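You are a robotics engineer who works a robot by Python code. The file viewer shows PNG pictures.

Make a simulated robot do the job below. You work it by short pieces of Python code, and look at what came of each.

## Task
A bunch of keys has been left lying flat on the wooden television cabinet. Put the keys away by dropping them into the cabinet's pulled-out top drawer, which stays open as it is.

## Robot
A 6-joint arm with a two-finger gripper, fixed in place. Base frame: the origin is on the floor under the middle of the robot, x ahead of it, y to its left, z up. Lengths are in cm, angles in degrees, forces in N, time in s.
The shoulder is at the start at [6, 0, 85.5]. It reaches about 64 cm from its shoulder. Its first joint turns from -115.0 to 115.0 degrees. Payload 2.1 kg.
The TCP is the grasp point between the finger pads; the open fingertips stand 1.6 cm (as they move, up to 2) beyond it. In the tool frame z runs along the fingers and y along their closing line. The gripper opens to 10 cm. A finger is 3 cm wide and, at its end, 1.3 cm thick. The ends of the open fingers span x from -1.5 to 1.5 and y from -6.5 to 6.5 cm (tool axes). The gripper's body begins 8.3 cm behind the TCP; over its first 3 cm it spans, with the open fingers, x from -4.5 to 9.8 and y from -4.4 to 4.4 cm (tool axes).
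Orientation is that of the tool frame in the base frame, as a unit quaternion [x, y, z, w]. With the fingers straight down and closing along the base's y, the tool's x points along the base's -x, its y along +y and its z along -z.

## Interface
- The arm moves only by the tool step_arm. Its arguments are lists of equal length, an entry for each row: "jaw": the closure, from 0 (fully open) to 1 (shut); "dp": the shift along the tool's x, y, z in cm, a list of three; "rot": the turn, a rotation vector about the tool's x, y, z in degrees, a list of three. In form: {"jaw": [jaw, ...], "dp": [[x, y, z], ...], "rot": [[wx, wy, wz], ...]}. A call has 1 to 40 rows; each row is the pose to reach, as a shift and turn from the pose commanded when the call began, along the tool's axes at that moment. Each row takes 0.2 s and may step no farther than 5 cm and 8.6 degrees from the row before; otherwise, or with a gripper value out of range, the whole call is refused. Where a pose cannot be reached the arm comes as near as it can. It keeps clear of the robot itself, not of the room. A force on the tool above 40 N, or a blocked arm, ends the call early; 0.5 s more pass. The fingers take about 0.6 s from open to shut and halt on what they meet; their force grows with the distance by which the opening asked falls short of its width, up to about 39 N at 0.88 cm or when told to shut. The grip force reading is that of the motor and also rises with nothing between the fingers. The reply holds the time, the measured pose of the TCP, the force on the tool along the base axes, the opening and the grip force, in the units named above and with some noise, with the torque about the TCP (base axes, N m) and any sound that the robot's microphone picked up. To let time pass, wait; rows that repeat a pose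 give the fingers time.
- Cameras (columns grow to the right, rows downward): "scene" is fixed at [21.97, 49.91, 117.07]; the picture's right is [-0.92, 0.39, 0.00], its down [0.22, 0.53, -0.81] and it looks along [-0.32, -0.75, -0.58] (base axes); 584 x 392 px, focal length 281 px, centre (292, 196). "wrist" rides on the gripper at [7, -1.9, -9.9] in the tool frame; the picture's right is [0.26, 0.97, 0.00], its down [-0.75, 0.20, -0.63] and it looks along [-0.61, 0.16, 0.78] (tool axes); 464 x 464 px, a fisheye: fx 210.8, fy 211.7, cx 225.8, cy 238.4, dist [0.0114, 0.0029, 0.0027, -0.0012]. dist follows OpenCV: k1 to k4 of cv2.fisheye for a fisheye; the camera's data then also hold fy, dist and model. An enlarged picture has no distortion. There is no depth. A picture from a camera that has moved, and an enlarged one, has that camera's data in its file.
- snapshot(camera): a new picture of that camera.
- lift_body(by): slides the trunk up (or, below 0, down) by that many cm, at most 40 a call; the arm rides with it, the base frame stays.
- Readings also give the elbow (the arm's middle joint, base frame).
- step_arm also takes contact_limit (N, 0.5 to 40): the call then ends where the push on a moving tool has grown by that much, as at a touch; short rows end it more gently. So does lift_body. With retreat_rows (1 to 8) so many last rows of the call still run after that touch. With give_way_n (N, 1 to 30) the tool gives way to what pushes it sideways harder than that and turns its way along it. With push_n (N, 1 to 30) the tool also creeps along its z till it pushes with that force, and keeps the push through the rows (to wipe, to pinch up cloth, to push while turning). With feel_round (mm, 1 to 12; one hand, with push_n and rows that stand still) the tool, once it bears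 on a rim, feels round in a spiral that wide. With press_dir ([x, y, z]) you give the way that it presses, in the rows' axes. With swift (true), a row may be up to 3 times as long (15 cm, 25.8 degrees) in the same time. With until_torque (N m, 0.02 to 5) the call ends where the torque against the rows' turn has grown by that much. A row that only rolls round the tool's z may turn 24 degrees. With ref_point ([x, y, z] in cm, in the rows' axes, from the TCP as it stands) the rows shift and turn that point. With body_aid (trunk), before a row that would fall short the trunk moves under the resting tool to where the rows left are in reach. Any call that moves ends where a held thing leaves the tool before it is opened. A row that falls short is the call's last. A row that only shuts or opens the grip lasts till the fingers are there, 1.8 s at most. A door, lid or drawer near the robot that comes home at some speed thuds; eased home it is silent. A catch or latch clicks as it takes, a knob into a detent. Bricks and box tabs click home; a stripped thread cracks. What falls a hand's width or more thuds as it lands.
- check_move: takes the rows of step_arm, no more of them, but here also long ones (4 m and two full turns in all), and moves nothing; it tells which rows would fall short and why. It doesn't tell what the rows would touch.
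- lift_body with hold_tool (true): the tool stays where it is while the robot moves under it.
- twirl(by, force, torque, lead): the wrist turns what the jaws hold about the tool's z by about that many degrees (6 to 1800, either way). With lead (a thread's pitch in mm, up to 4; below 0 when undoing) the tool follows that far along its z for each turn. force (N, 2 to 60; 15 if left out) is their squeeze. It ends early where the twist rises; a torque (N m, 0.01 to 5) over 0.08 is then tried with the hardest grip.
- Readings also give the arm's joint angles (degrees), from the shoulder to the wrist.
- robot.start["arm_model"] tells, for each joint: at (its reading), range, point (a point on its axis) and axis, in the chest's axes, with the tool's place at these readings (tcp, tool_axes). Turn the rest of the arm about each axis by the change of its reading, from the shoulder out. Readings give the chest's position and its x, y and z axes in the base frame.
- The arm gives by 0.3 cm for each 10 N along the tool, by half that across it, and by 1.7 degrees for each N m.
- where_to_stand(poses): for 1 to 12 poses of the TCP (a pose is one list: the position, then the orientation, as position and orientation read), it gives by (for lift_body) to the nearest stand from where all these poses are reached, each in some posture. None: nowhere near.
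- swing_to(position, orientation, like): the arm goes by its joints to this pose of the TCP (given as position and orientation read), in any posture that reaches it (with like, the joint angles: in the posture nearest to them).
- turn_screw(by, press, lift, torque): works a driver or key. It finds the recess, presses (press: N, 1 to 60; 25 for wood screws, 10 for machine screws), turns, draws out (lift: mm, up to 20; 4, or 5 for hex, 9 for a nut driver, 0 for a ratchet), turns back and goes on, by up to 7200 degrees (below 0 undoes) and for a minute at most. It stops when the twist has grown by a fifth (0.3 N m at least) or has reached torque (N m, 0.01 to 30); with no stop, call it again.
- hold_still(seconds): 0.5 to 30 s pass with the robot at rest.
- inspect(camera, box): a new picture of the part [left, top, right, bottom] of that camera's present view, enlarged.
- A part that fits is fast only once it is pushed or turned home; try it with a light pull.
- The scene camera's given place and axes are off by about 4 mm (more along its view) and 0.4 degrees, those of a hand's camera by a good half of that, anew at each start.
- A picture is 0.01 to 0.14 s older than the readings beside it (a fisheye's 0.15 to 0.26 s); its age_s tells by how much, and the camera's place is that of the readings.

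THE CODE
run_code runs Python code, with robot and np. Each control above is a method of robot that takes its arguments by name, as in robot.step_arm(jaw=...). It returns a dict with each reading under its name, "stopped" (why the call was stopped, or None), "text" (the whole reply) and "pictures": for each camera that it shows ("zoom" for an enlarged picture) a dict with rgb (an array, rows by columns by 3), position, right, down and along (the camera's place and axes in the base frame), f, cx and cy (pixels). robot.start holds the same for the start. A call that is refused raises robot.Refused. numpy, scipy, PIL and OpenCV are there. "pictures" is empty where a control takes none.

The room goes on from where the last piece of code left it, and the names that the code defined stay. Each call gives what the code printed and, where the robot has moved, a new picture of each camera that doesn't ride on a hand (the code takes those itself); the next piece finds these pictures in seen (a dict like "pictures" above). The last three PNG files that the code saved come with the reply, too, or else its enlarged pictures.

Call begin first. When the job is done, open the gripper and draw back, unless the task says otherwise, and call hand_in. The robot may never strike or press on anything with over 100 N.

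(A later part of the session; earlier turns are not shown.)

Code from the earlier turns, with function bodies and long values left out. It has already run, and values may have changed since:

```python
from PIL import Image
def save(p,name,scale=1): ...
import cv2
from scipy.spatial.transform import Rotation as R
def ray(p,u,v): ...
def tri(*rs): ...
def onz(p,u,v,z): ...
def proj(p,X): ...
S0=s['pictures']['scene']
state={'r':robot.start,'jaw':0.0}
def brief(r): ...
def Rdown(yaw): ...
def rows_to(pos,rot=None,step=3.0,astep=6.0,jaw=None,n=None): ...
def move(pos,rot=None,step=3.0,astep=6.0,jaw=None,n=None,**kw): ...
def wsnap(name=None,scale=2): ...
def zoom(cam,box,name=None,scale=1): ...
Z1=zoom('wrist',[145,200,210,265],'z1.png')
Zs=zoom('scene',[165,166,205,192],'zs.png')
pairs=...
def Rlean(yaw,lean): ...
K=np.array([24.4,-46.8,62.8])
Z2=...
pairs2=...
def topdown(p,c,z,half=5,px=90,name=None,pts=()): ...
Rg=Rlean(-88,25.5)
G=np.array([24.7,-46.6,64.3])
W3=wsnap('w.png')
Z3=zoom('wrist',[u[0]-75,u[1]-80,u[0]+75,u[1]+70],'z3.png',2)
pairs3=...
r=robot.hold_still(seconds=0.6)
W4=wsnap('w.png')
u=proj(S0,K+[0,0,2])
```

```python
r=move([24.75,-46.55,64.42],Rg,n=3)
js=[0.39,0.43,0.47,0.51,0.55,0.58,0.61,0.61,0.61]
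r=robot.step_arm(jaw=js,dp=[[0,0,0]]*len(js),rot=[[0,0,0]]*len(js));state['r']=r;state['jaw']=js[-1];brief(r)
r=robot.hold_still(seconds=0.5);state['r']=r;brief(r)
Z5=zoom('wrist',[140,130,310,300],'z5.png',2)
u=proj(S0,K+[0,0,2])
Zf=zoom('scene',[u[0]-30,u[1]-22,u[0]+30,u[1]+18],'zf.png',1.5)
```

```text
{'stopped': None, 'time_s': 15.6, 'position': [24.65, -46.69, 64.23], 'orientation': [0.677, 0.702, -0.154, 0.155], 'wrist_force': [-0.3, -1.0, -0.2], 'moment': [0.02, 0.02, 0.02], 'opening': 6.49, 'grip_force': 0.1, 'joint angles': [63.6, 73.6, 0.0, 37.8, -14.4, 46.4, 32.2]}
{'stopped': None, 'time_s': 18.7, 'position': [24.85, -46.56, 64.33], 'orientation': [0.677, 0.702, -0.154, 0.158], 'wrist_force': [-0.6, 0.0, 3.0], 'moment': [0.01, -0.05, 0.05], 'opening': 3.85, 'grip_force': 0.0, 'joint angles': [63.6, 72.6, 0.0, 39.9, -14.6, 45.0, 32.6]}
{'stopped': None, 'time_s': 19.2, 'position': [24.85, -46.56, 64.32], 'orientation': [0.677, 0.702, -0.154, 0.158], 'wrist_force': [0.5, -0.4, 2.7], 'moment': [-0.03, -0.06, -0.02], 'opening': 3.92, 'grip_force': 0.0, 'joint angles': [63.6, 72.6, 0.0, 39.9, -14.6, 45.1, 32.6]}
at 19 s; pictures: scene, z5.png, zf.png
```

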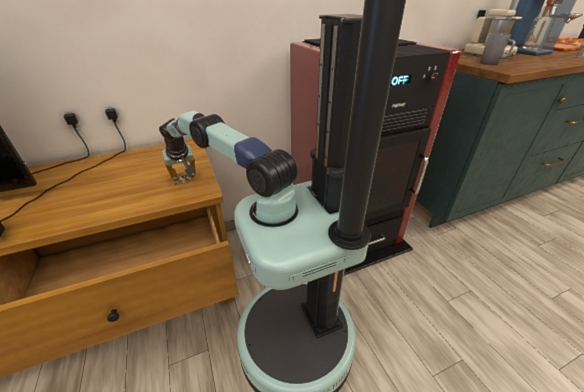

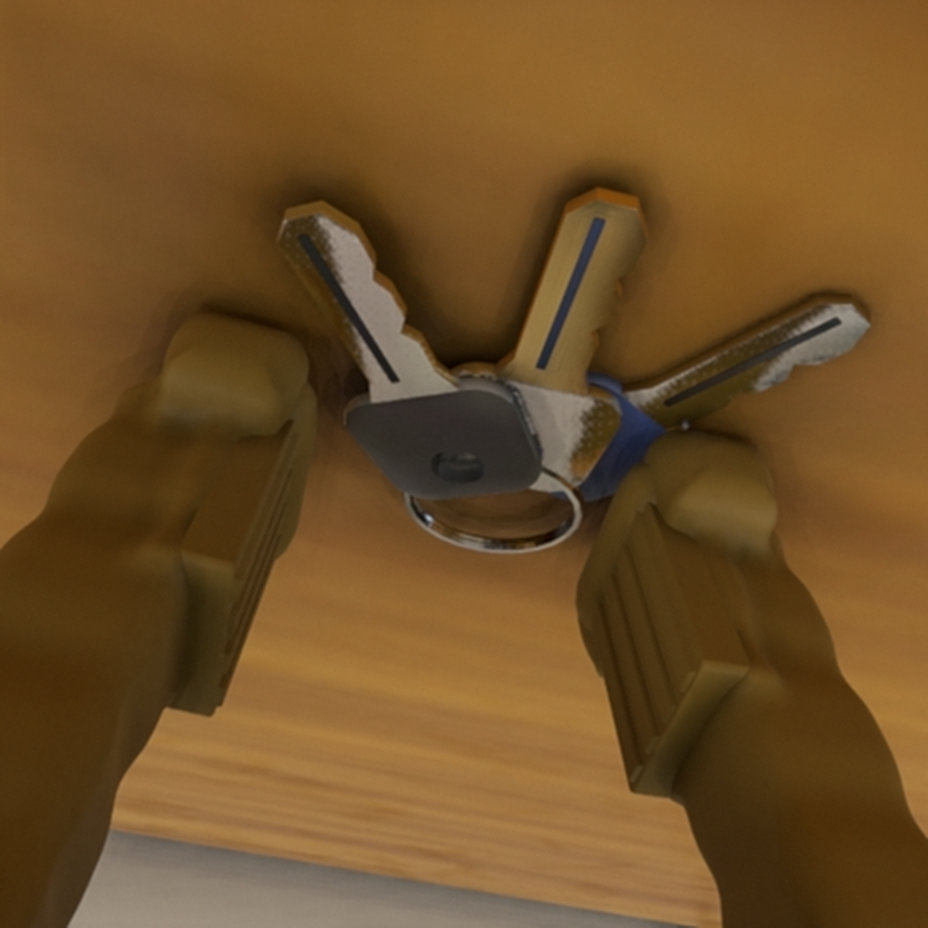

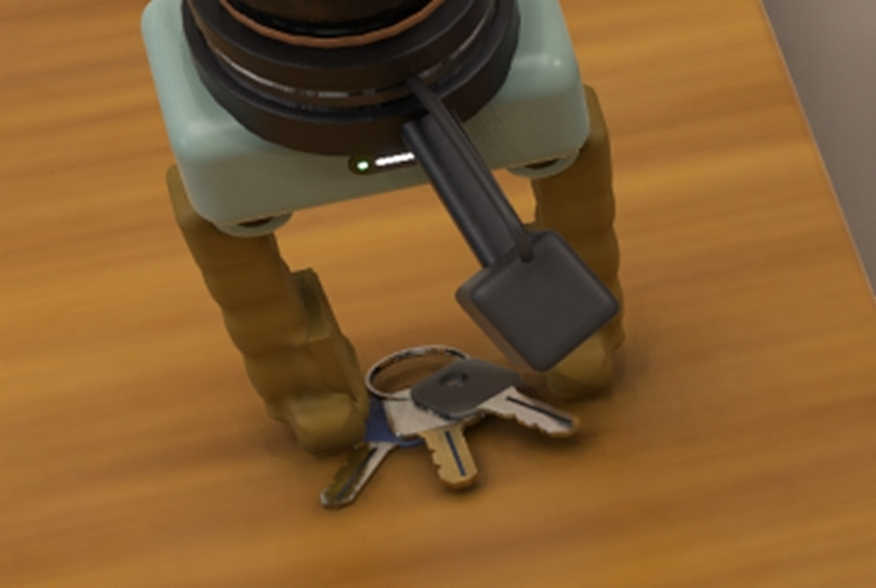

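```python
def setjaw(j,n=3):
    r=robot.step_arm(jaw=[j]*n,dp=[[0,0,0]]*n,rot=[[0,0,0]]*n);state['r']=r;state['jaw']=j;brief(r);return r
for j in (0.65,0.69):
    r=setjaw(j)
    if r['grip_force']>12: break
Z5=zoom('wrist',[140,130,310,300],'z5.png',2)
u=proj(S0,K+[0,0,2])
Zf=zoom('scene',[u[0]-30,u[1]-22,u[0]+30,u[1]+18],'zf.png',1.5)
```

```text
{'stopped': None, 'time_s': 20.3, 'position': [24.82, -46.54, 64.32], 'orientation': [0.678, 0.702, -0.154, 0.155], 'wrist_force': [-1.2, -0.6, 3.1], 'moment': [-0.02, -0.08, 0.02], 'opening': 3.5, 'grip_force': 0.0, 'joint angles': [63.6, 73.0, 0.0, 39.0, -14.6, 45.8, 32.5]}
{'stopped': None, 'time_s': 21.5, 'position': [24.81, -46.54, 64.32], 'orientation': [0.677, 0.702, -0.153, 0.156], 'wrist_force': [0.3, -0.5, 3.0], 'moment': [-0.02, -0.04, 0.02], 'opening': 3.25, 'grip_force': 1.5, 'joint angles': [63.7, 72.7, 0.0, 39.5, -14.4, 45.5, 32.3]}
at 22 s; pictures: scene, z5.png, zf.png
```

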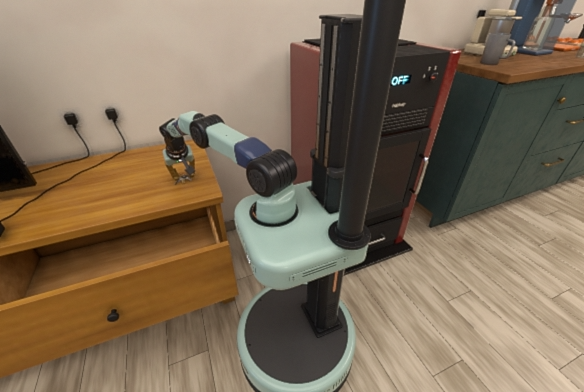

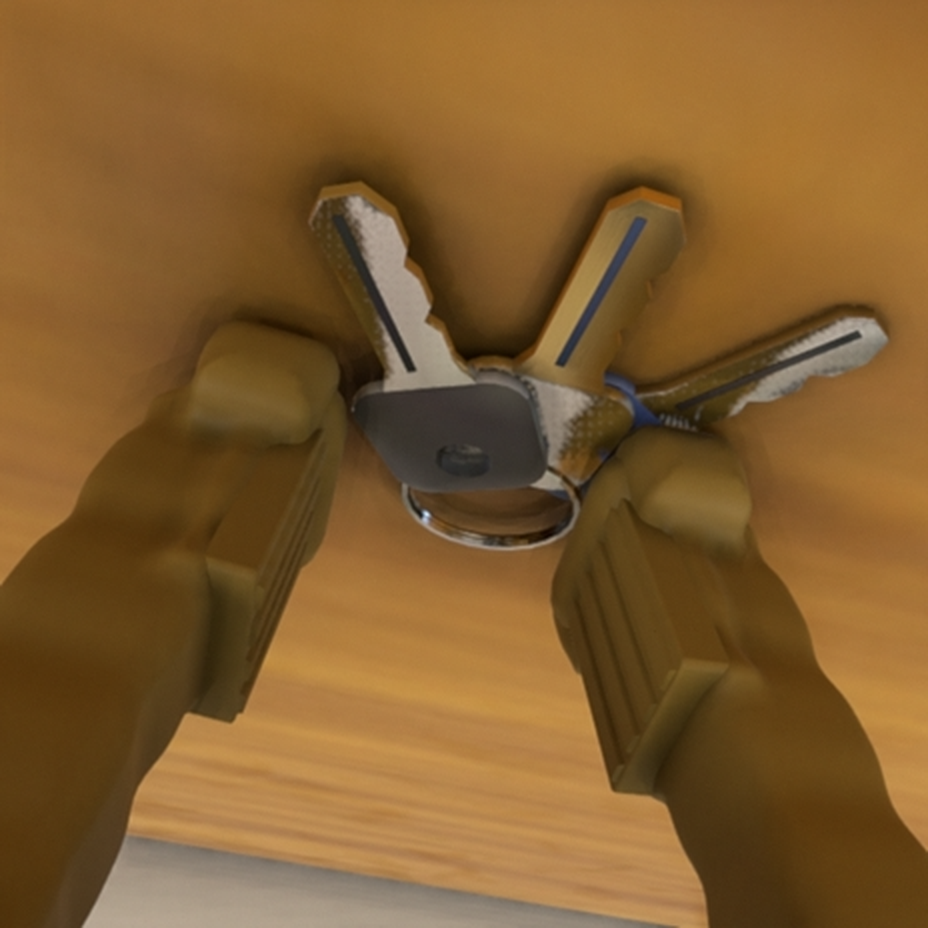

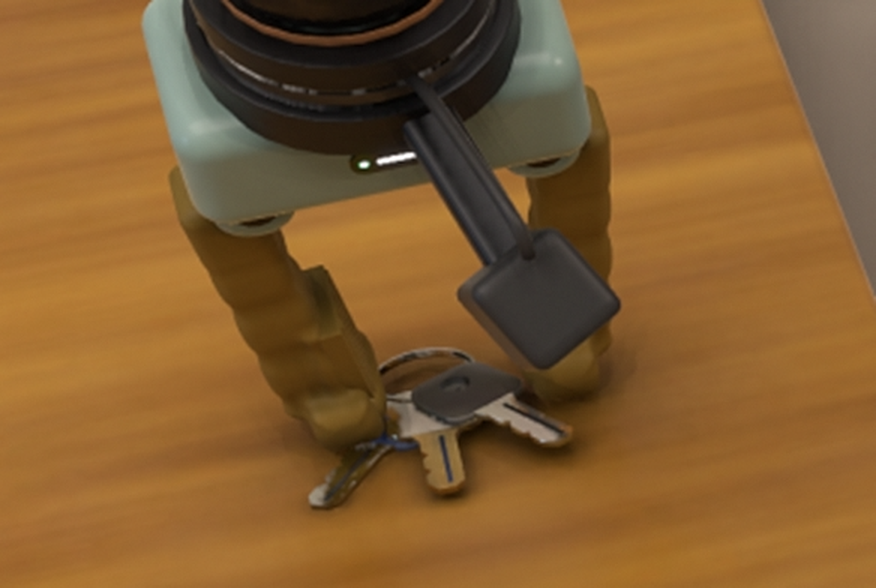

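```python
r=setjaw(0.73)
r=robot.hold_still(seconds=0.5);state['r']=r;brief(r)
Z5=zoom('wrist',[140,130,310,300],'z5.png',2)
u=proj(S0,K+[0,0,2])
Zf=zoom('scene',[u[0]-30,u[1]-22,u[0]+30,u[1]+18],'zf.png',1.5)
```

```text
{'stopped': 'stopped in row 3: the held thing left the tool; the commanded pose is now the measured one', 'time_s': 23.2, 'position': [24.66, -46.54, 64.4], 'orientation': [0.679, 0.701, -0.153, 0.156], 'wrist_force': [-0.3, 0.0, 1.8], 'moment': [-0.02, -0.03, 0.02], 'opening': 2.76, 'grip_force': 1.6, 'joint angles': [63.7, 72.6, 0.0, 39.5, -14.5, 45.6, 32.6]}
{'stopped': None, 'time_s': 23.8, 'position': [24.66, -46.54, 64.39], 'orientation': [0.679, 0.701, -0.153, 0.155], 'wrist_force': [0.0, -0.4, 0.7], 'moment': [0.01, 0.01, 0.01], 'opening': 2.76, 'grip_force': 0.9, 'joint angles': [63.7, 72.6, 0.0, 39.5, -14.6, 45.6, 32.7]}
at 24 s; pictures: scene, z5.png, zf.png
```

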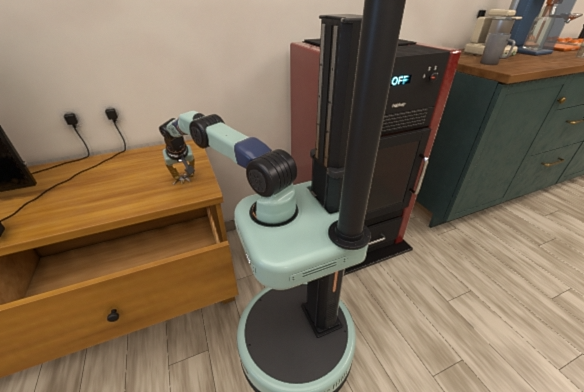

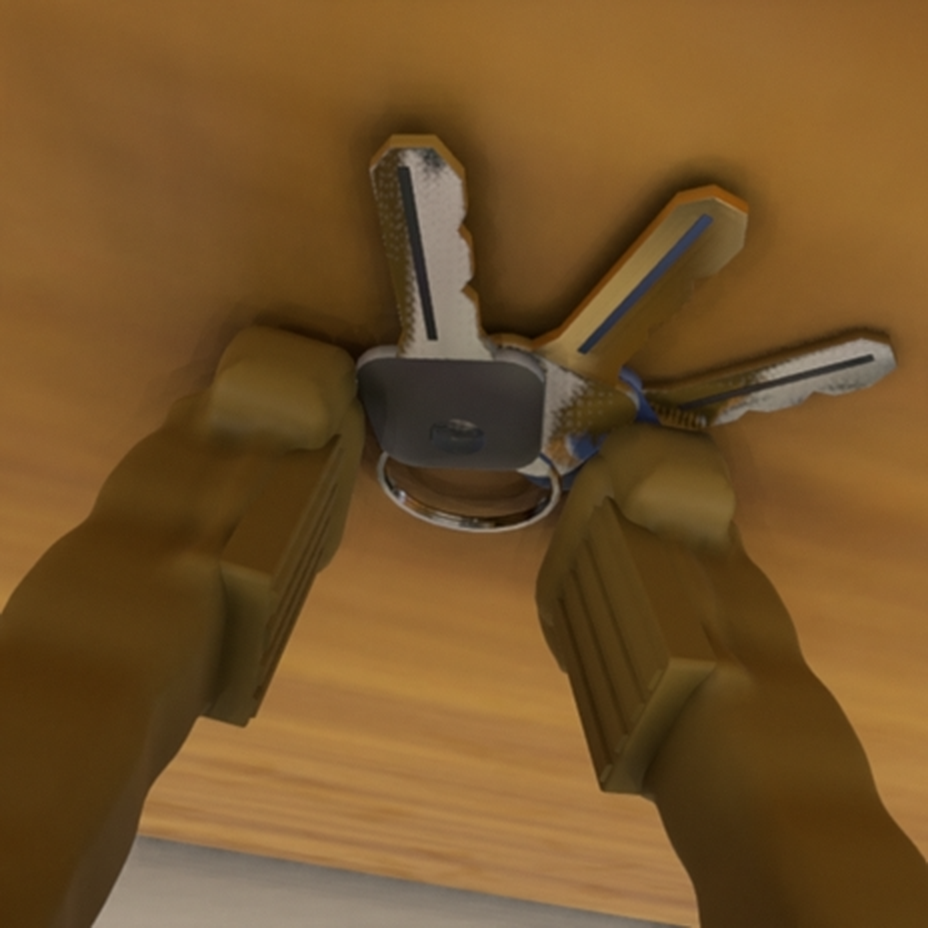

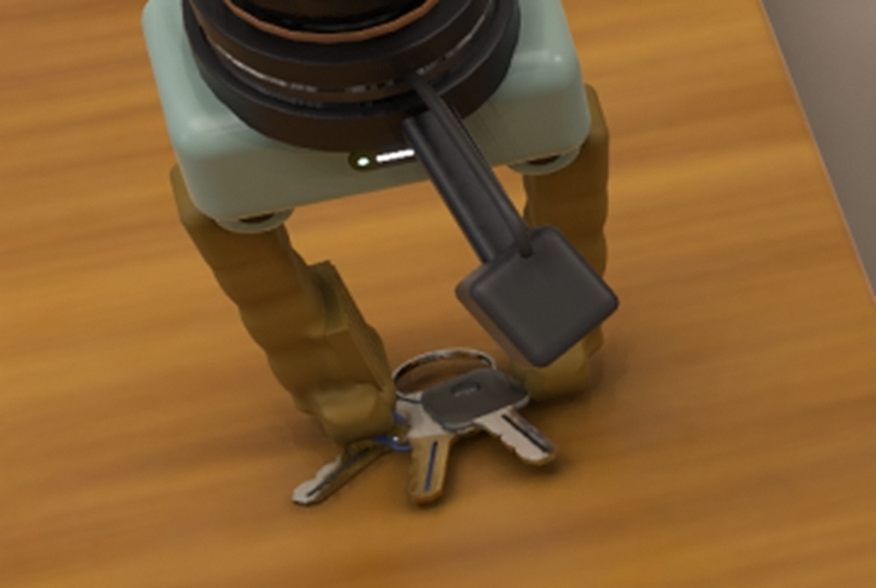

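```python
r=setjaw(0.77)
r=robot.hold_still(seconds=0.5);state['r']=r;brief(r)
Z5=zoom('wrist',[140,130,310,300],'z5.png',2)
Zf=zoom('scene',[u[0]-30,u[1]-22,u[0]+30,u[1]+18],'zf.png',1.5)
```

```text
{'stopped': None, 'time_s': 24.9, 'position': [24.81, -46.71, 64.49], 'orientation': [0.678, 0.701, -0.153, 0.158], 'wrist_force': [-0.1, -0.3, 4.7], 'moment': [0.03, -0.05, -0.01], 'opening': 2.21, 'grip_force': 0.0, 'joint angles': [63.6, 72.6, 0.0, 39.4, -14.5, 45.6, 32.6]}
{'stopped': None, 'time_s': 25.4, 'position': [24.81, -46.71, 64.49], 'orientation': [0.678, 0.701, -0.153, 0.158], 'wrist_force': [0.1, 0.2, 4.1], 'moment': [0.02, -0.06, -0.02], 'opening': 2.21, 'grip_force': 0.1, 'joint angles': [63.6, 72.6, 0.0, 39.4, -14.5, 45.6, 32.6]}
at 25 s; pictures: scene, z5.png, zf.png
```

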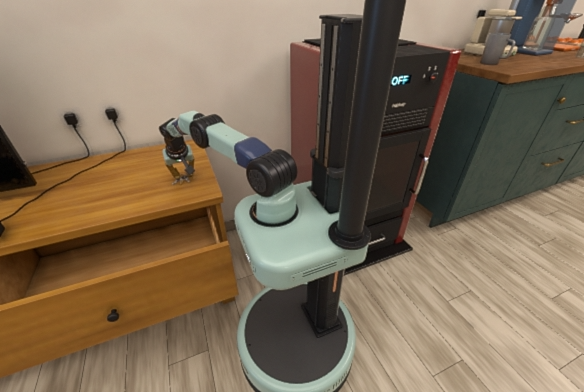

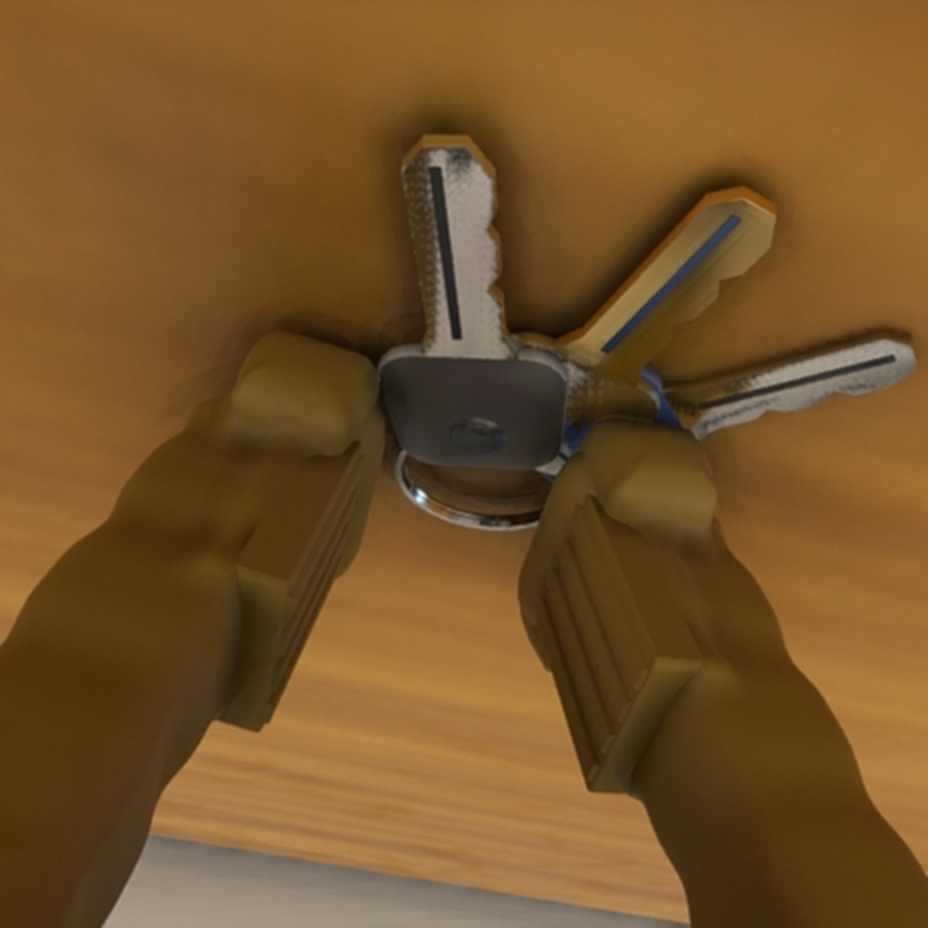

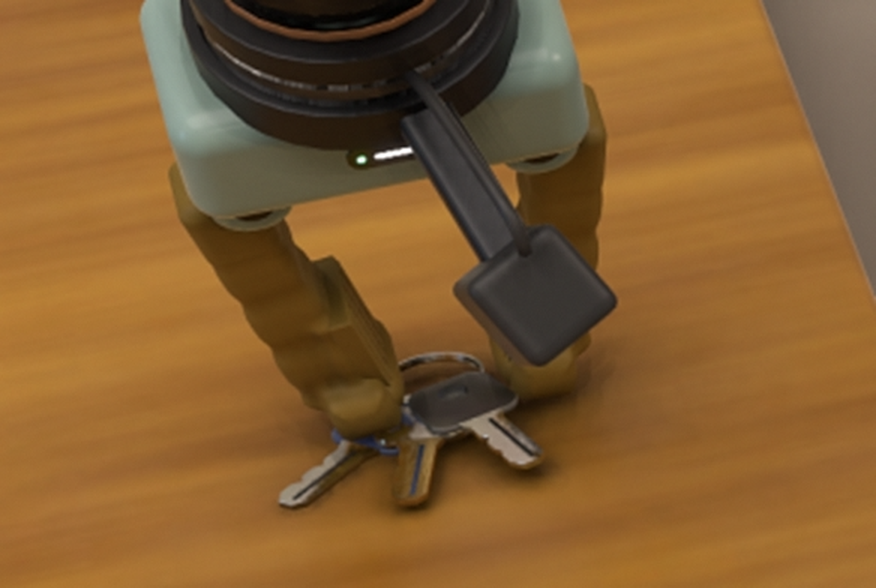

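```python
r=setjaw(0.82)
r=robot.hold_still(seconds=0.5);state['r']=r;brief(r)
Z5=zoom('wrist',[140,130,310,300],'z5.png',2)
Zf=zoom('scene',[u[0]-30,u[1]-22,u[0]+30,u[1]+18],'zf.png',1.5)
```

```text
{'stopped': None, 'time_s': 26.6, 'position': [24.83, -46.69, 64.52], 'orientation': [0.678, 0.701, -0.154, 0.16], 'wrist_force': [0.4, -0.7, 5.0], 'moment': [0.03, -0.01, -0.02], 'opening': 1.88, 'grip_force': 2.1, 'joint angles': [63.6, 72.0, 0.0, 40.5, -14.6, 44.8, 32.8]}
{'stopped': None, 'time_s': 27.1, 'position': [24.83, -46.69, 64.52], 'orientation': [0.678, 0.701, -0.154, 0.16], 'wrist_force': [0.5, 0.2, 4.4], 'moment': [0.02, -0.02, -0.05], 'opening': 1.88, 'grip_force': 2.3, 'joint angles': [63.6, 72.0, 0.0, 40.5, -14.5, 44.8, 32.8]}
at 27 s; pictures: scene, z5.png, zf.png
```

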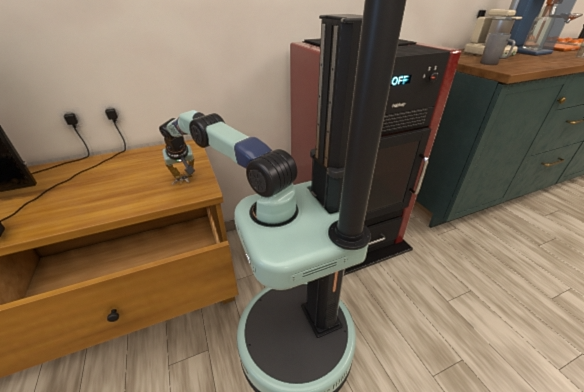

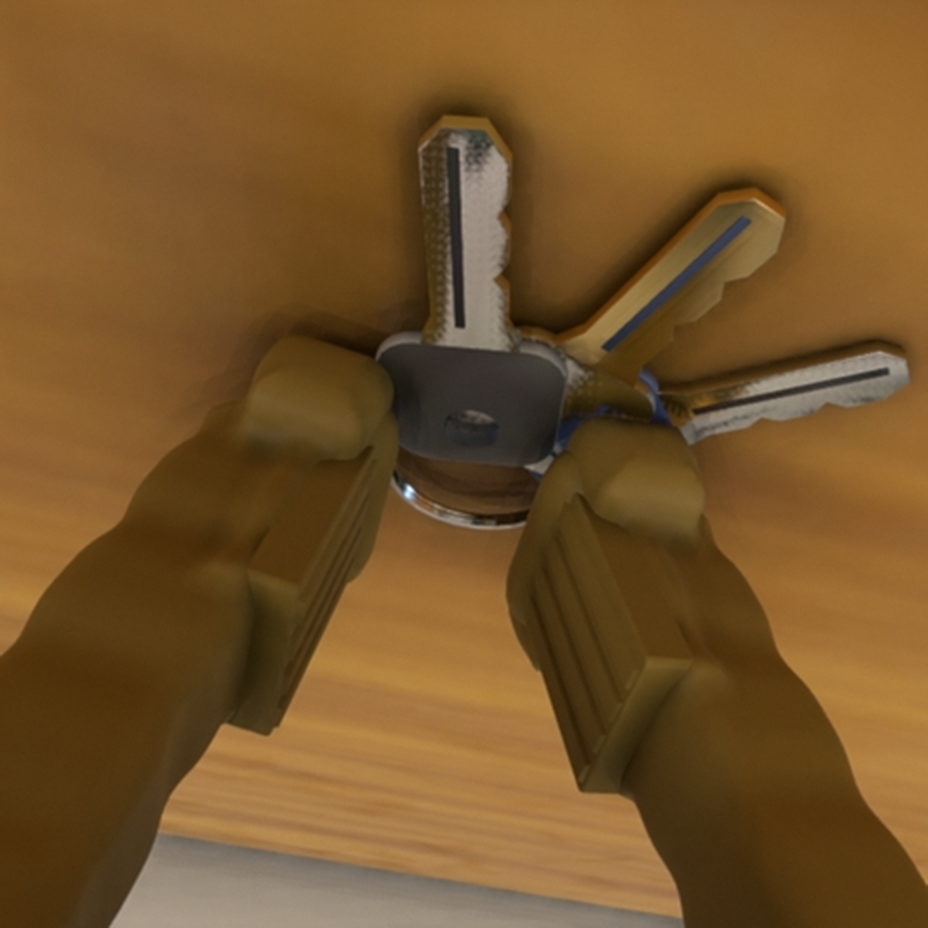

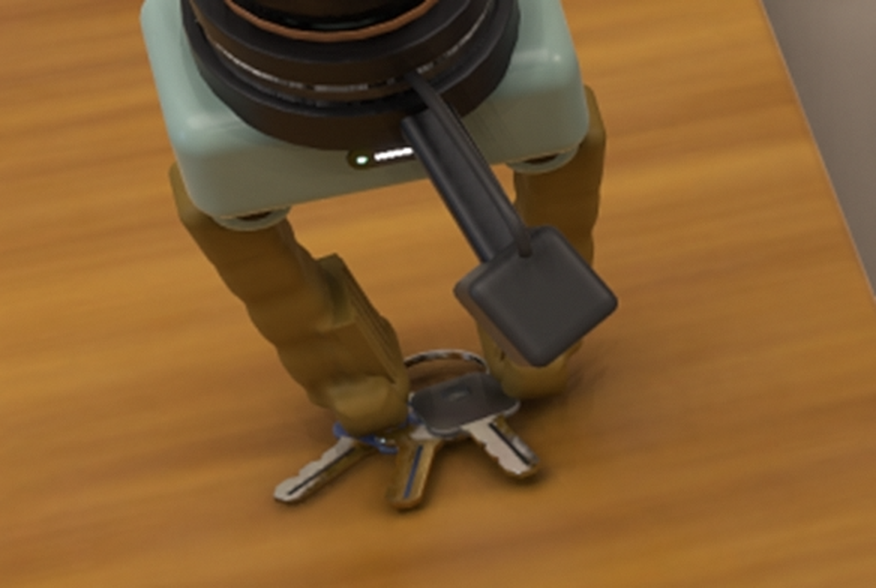

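```python
r=setjaw(0.855)
r=robot.hold_still(seconds=0.5);state['r']=r;brief(r)
Z5=zoom('wrist',[140,130,310,300],'z5.png',2)
if r['grip_force']>6:
    move(np.array(r['position'])+[0,0,1.5],Rg,n=6)
    r=robot.hold_still(seconds=0.5);state['r']=r;brief(r)
    Z6=zoom('wrist',[140,130,310,300],'z6.png',2)
Zf=zoom('scene',[u[0]-30,u[1]-22,u[0]+30,u[1]+18],'zf.png',1.5)
```

```text
{'stopped': None, 'time_s': 28.1, 'position': [24.87, -46.59, 64.61], 'orientation': [0.678, 0.7, -0.154, 0.161], 'wrist_force': [-0.3, 0.3, 4.1], 'moment': [0.0, -0.01, 0.01], 'opening': 1.36, 'grip_force': 0.0, 'joint angles': [63.6, 71.7, 0.0, 41.3, -14.7, 44.3, 33.0]}
{'stopped': None, 'time_s': 28.6, 'position': [24.87, -46.59, 64.61], 'orientation': [0.678, 0.7, -0.154, 0.161], 'wrist_force': [0.9, 1.0, 6.5], 'moment': [0.03, 0.03, -0.05], 'opening': 1.36, 'grip_force': 0.1, 'joint angles': [63.6, 71.7, 0.0, 41.3, -14.7, 44.3, 33.0]}
at 29 s; pictures: scene, z5.png, zf.png
```

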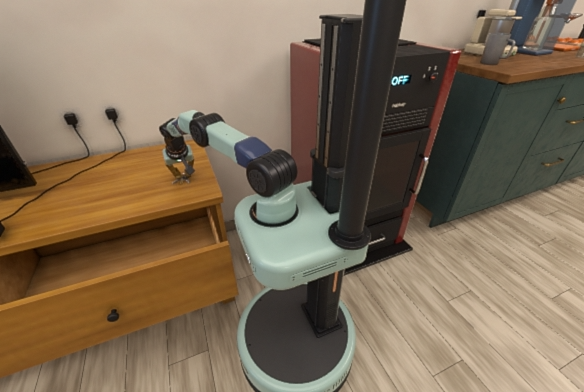

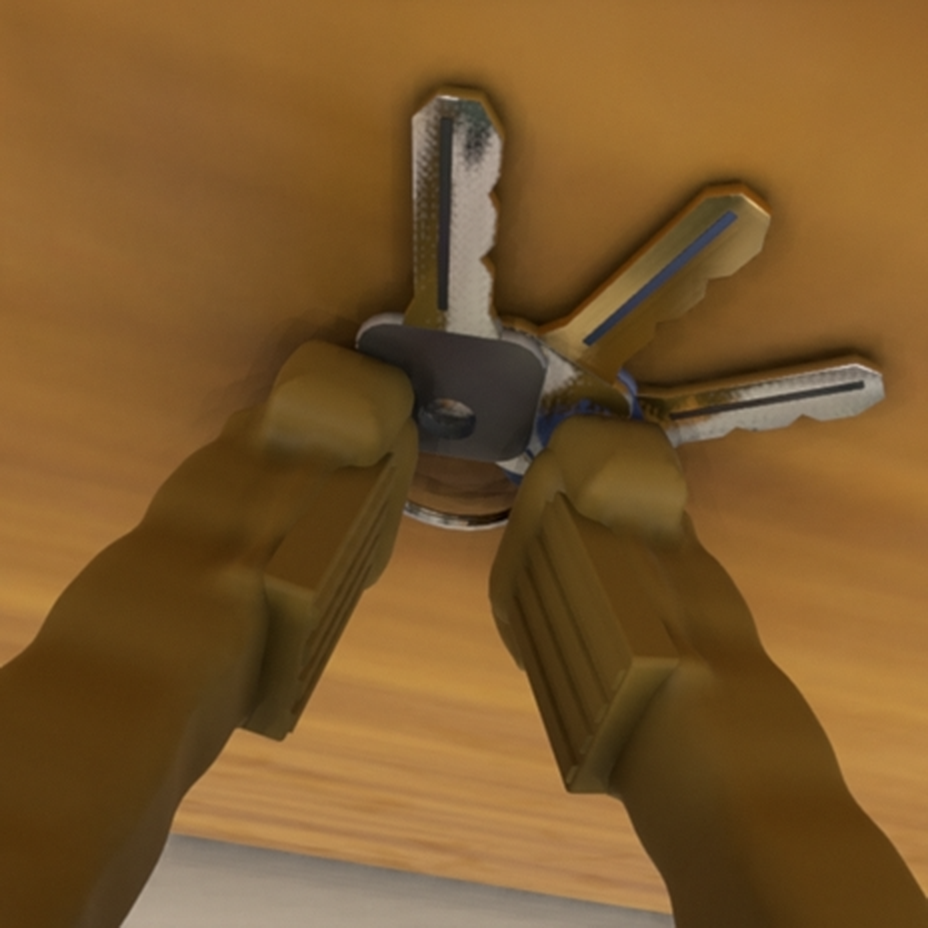

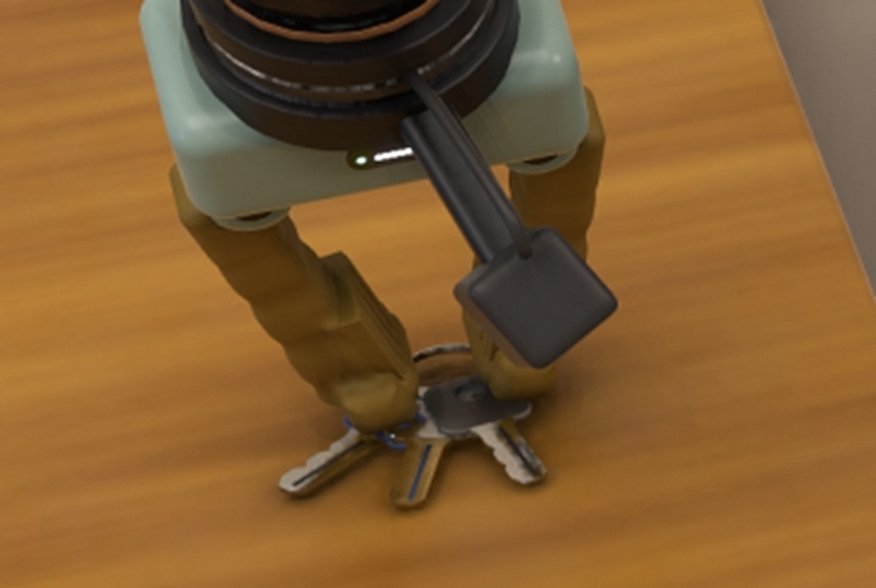

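```python
R0=R.from_quat(state['r']['orientation'])
pd=R0.inv().apply([0,0,-1]).tolist()
p=np.array(state['r']['position'])
r=move(p+[-0.8,4,0],None,n=12,push_n=3,press_dir=pd)
print(r['text'])
Z5=zoom('wrist',[140,130,310,300],'z5.png',2)
u=proj(S0,np.array(r['position']))
Zf=zoom('scene',[u[0]-30,u[1]-22,u[0]+30,u[1]+18],'zf.png',1.5)
```

```text
{'stopped': None, 'time_s': 31.4, 'position': [23.88, -42.75, 64.55], 'orientation': [0.678, 0.701, -0.154, 0.16], 'wrist_force': [0.2, 0.3, 0.7], 'moment': [0.0, 0.0, 0.04], 'opening': 1.36, 'grip_force': 0.1, 'joint angles': [62.1, 57.3, 0.0, 71.9, -22.5, 29.4, 43.7]}
time_s: 31.4
position: [23.88, -42.75, 64.55]
orientation: [0.678, 0.701, -0.154, 0.16]
wrist_force: [0.2, 0.3, 0.7]
moment: [0.0, 0.0, 0.04]
opening: 1.36
grip_force: 0.1
joint angles: [62.1, 57.3, 0.0, 71.9, -22.5, 29.4, 43.7]
elbow: [15.42, -17.53, 94.68]
joints allow a turn about the tool's z of: [130.0, -210.0]
trunk travel left (down, up): [-49.0, 50.0]
chest position: [0.02, 0.02, 85.56]
chest axes: [[1.0, 0.0, 0.0001], [0.0, 1.0, -0.0001], [-0.0001, 0.0001, 1.0]]
at 31 s; pictures: scene, z5.png, zf.png
```

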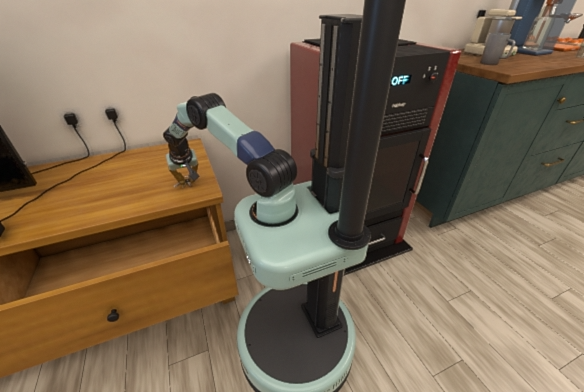

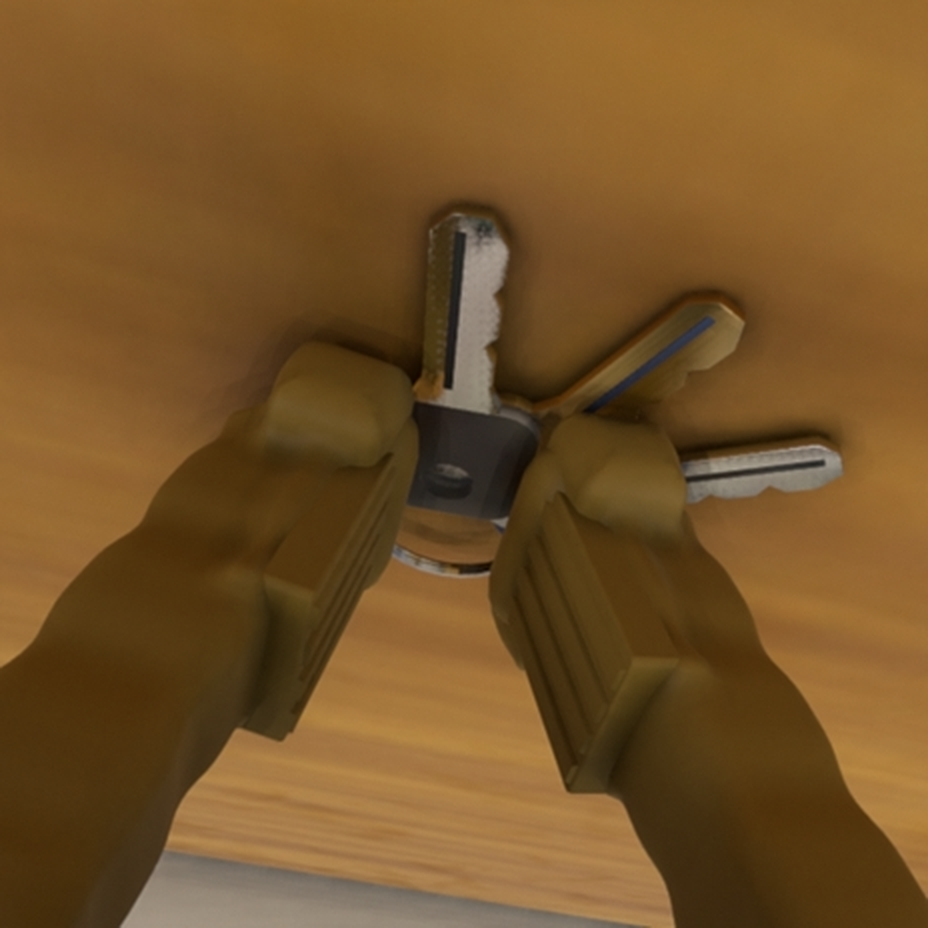

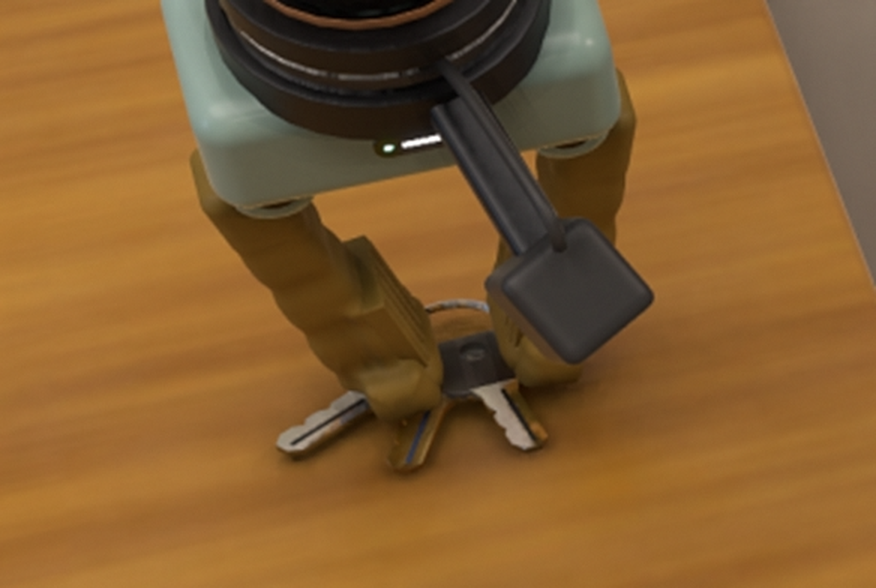

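```python
def drag(d,rot,n,push=4,ref=(1.0,0,1.5)):
    r=state['r'];R0=R.from_quat(r['orientation'])
    dp=R0.inv().apply(d);rv=(R0.inv()*rot).as_rotvec(degrees=True)
    r=robot.step_arm(jaw=[state['jaw']]*n,dp=[(dp*(i+1)/n).tolist() for i in range(n)],rot=[(rv*(i+1)/n).tolist() for i in range(n)],ref_point=list(ref),push_n=push,press_dir=R0.inv().apply([0,0,-1]).tolist())
    state['r']=r;brief(r);return r
r=drag([0,0,0],R.from_quat(state['r']['orientation']),4)
r=drag([-0.8,3.7,0],Rlean(-88,19),16)
Z5=zoom('wrist',[140,130,310,300],'z5.png',2)
u=proj(S0,np.array(r['position']))
Zf=zoom('scene',[u[0]-30,u[1]-22,u[0]+30,u[1]+18],'zf.png',1.5)
```

```text
{'stopped': None, 'time_s': 32.4, 'position': [23.88, -42.74, 64.52], 'orientation': [0.678, 0.7, -0.154, 0.161], 'wrist_force': [-0.6, -0.7, 5.6], 'moment': [0.03, 0.05, -0.01], 'opening': 1.36, 'grip_force': 0.1, 'joint angles': [62.1, 57.4, 0.0, 71.9, -22.7, 29.2, 43.8]}
{'stopped': None, 'time_s': 36.1, 'position': [23.05, -39.03, 64.14], 'orientation': [0.686, 0.71, -0.114, 0.116], 'wrist_force': [-0.4, 0.5, 1.1], 'moment': [-0.02, -0.01, 0.02], 'opening': 1.36, 'grip_force': 0.0, 'joint angles': [62.3, 52.9, 0.0, 79.1, -15.4, 31.9, 37.7]}
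at 36 s; pictures: scene, z5.png, zf.png
```

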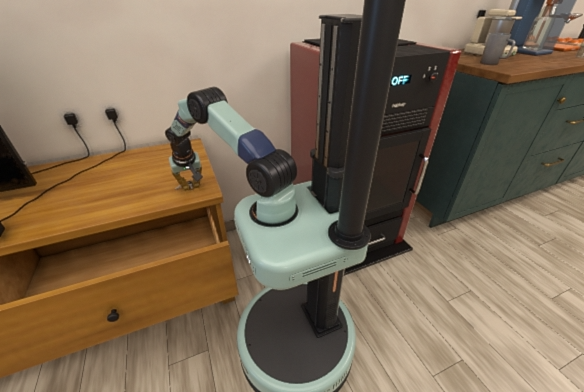

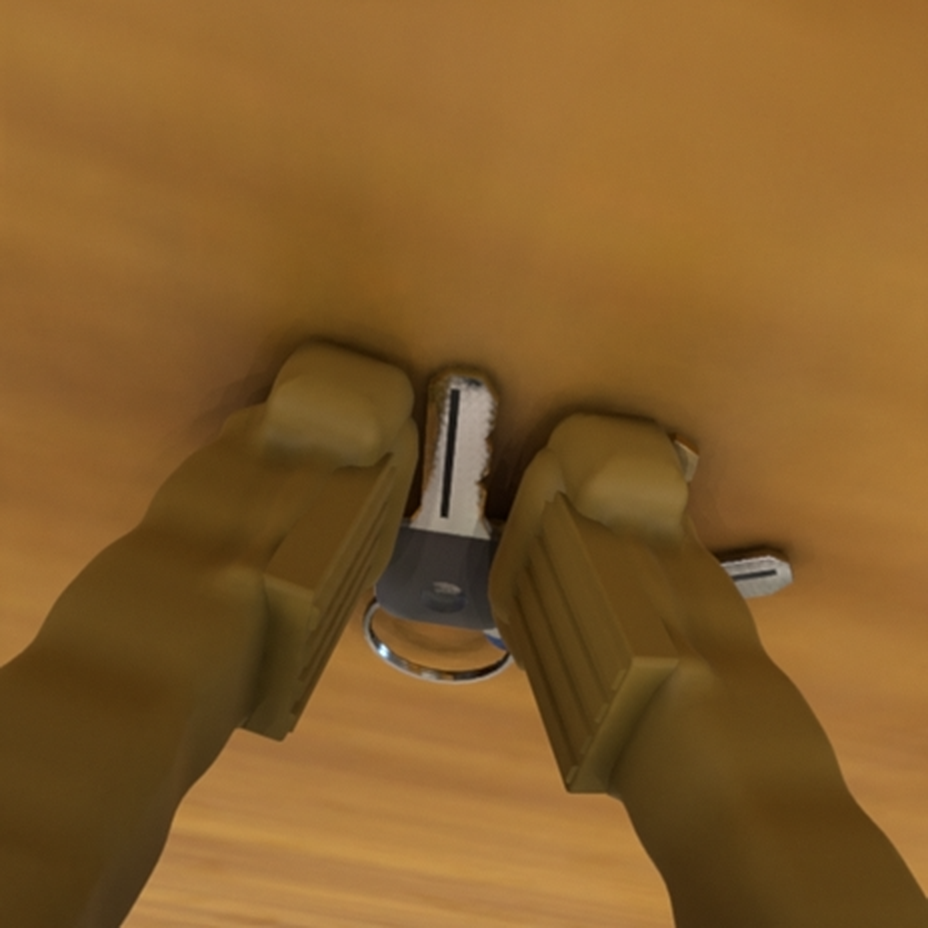

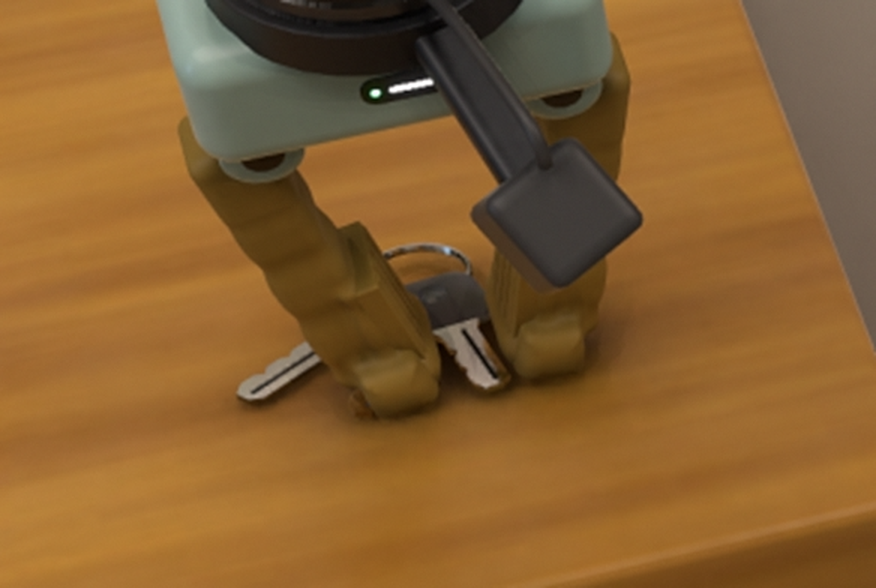

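```python
p=np.array(state['r']['position'])
move(p+[0,0,1.5],None,n=3)
move([23,-39,70],Rlean(-88,12),step=1.5,astep=3,jaw=0.35)
r=robot.hold_still(seconds=0.6);state['r']=r;brief(r)
W7=wsnap('w.png')
K=np.array([23.3,-42,62.5]);u=proj(W7,K)
Z7=zoom('wrist',[u[0]-60,u[1]-65,u[0]+60,u[1]+55])
topdown(Z7,[24,-41],62.5,name='td.png')
u=proj(S0,K+[0,0,3])
Zf=zoom('scene',[u[0]-30,u[1]-22,u[0]+30,u[1]+18],'zf.png',1.5)
```

```text
{'stopped': None, 'time_s': 36.9, 'position': [23.1, -39.0, 65.6], 'orientation': [0.686, 0.71, -0.114, 0.116], 'wrist_force': [0.1, 0.5, 0.0], 'moment': [0.0, 0.0, -0.03], 'opening': 1.36, 'grip_force': 0.0, 'joint angles': [62.2, 50.6, 0.0, 79.1, -14.5, 34.2, 36.7]}
{'stopped': None, 'time_s': 38.1, 'position': [23.1, -39.22, 70.18], 'orientation': [0.688, 0.718, -0.072, 0.074], 'wrist_force': [-0.5, -0.7, 0.3], 'moment': [0.02, -0.01, 0.02], 'opening': 6.52, 'grip_force': 0.3, 'joint angles': [64.0, 51.0, 0.0, 62.4, -5.8, 55.8, 26.4]}
{'stopped': None, 'time_s': 38.7, 'position': [23.1, -39.22, 70.15], 'orientation': [0.688, 0.718, -0.072, 0.074], 'wrist_force': [2.1, 0.3, 0.5], 'moment': [0.01, 0.02, 0.0], 'opening': 6.49, 'grip_force': 0.0, 'joint angles': [64.0, 51.0, 0.0, 62.4, -5.9, 55.7, 26.4]}
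at 39 s; pictures: scene, w.png, td.png, zf.png
```

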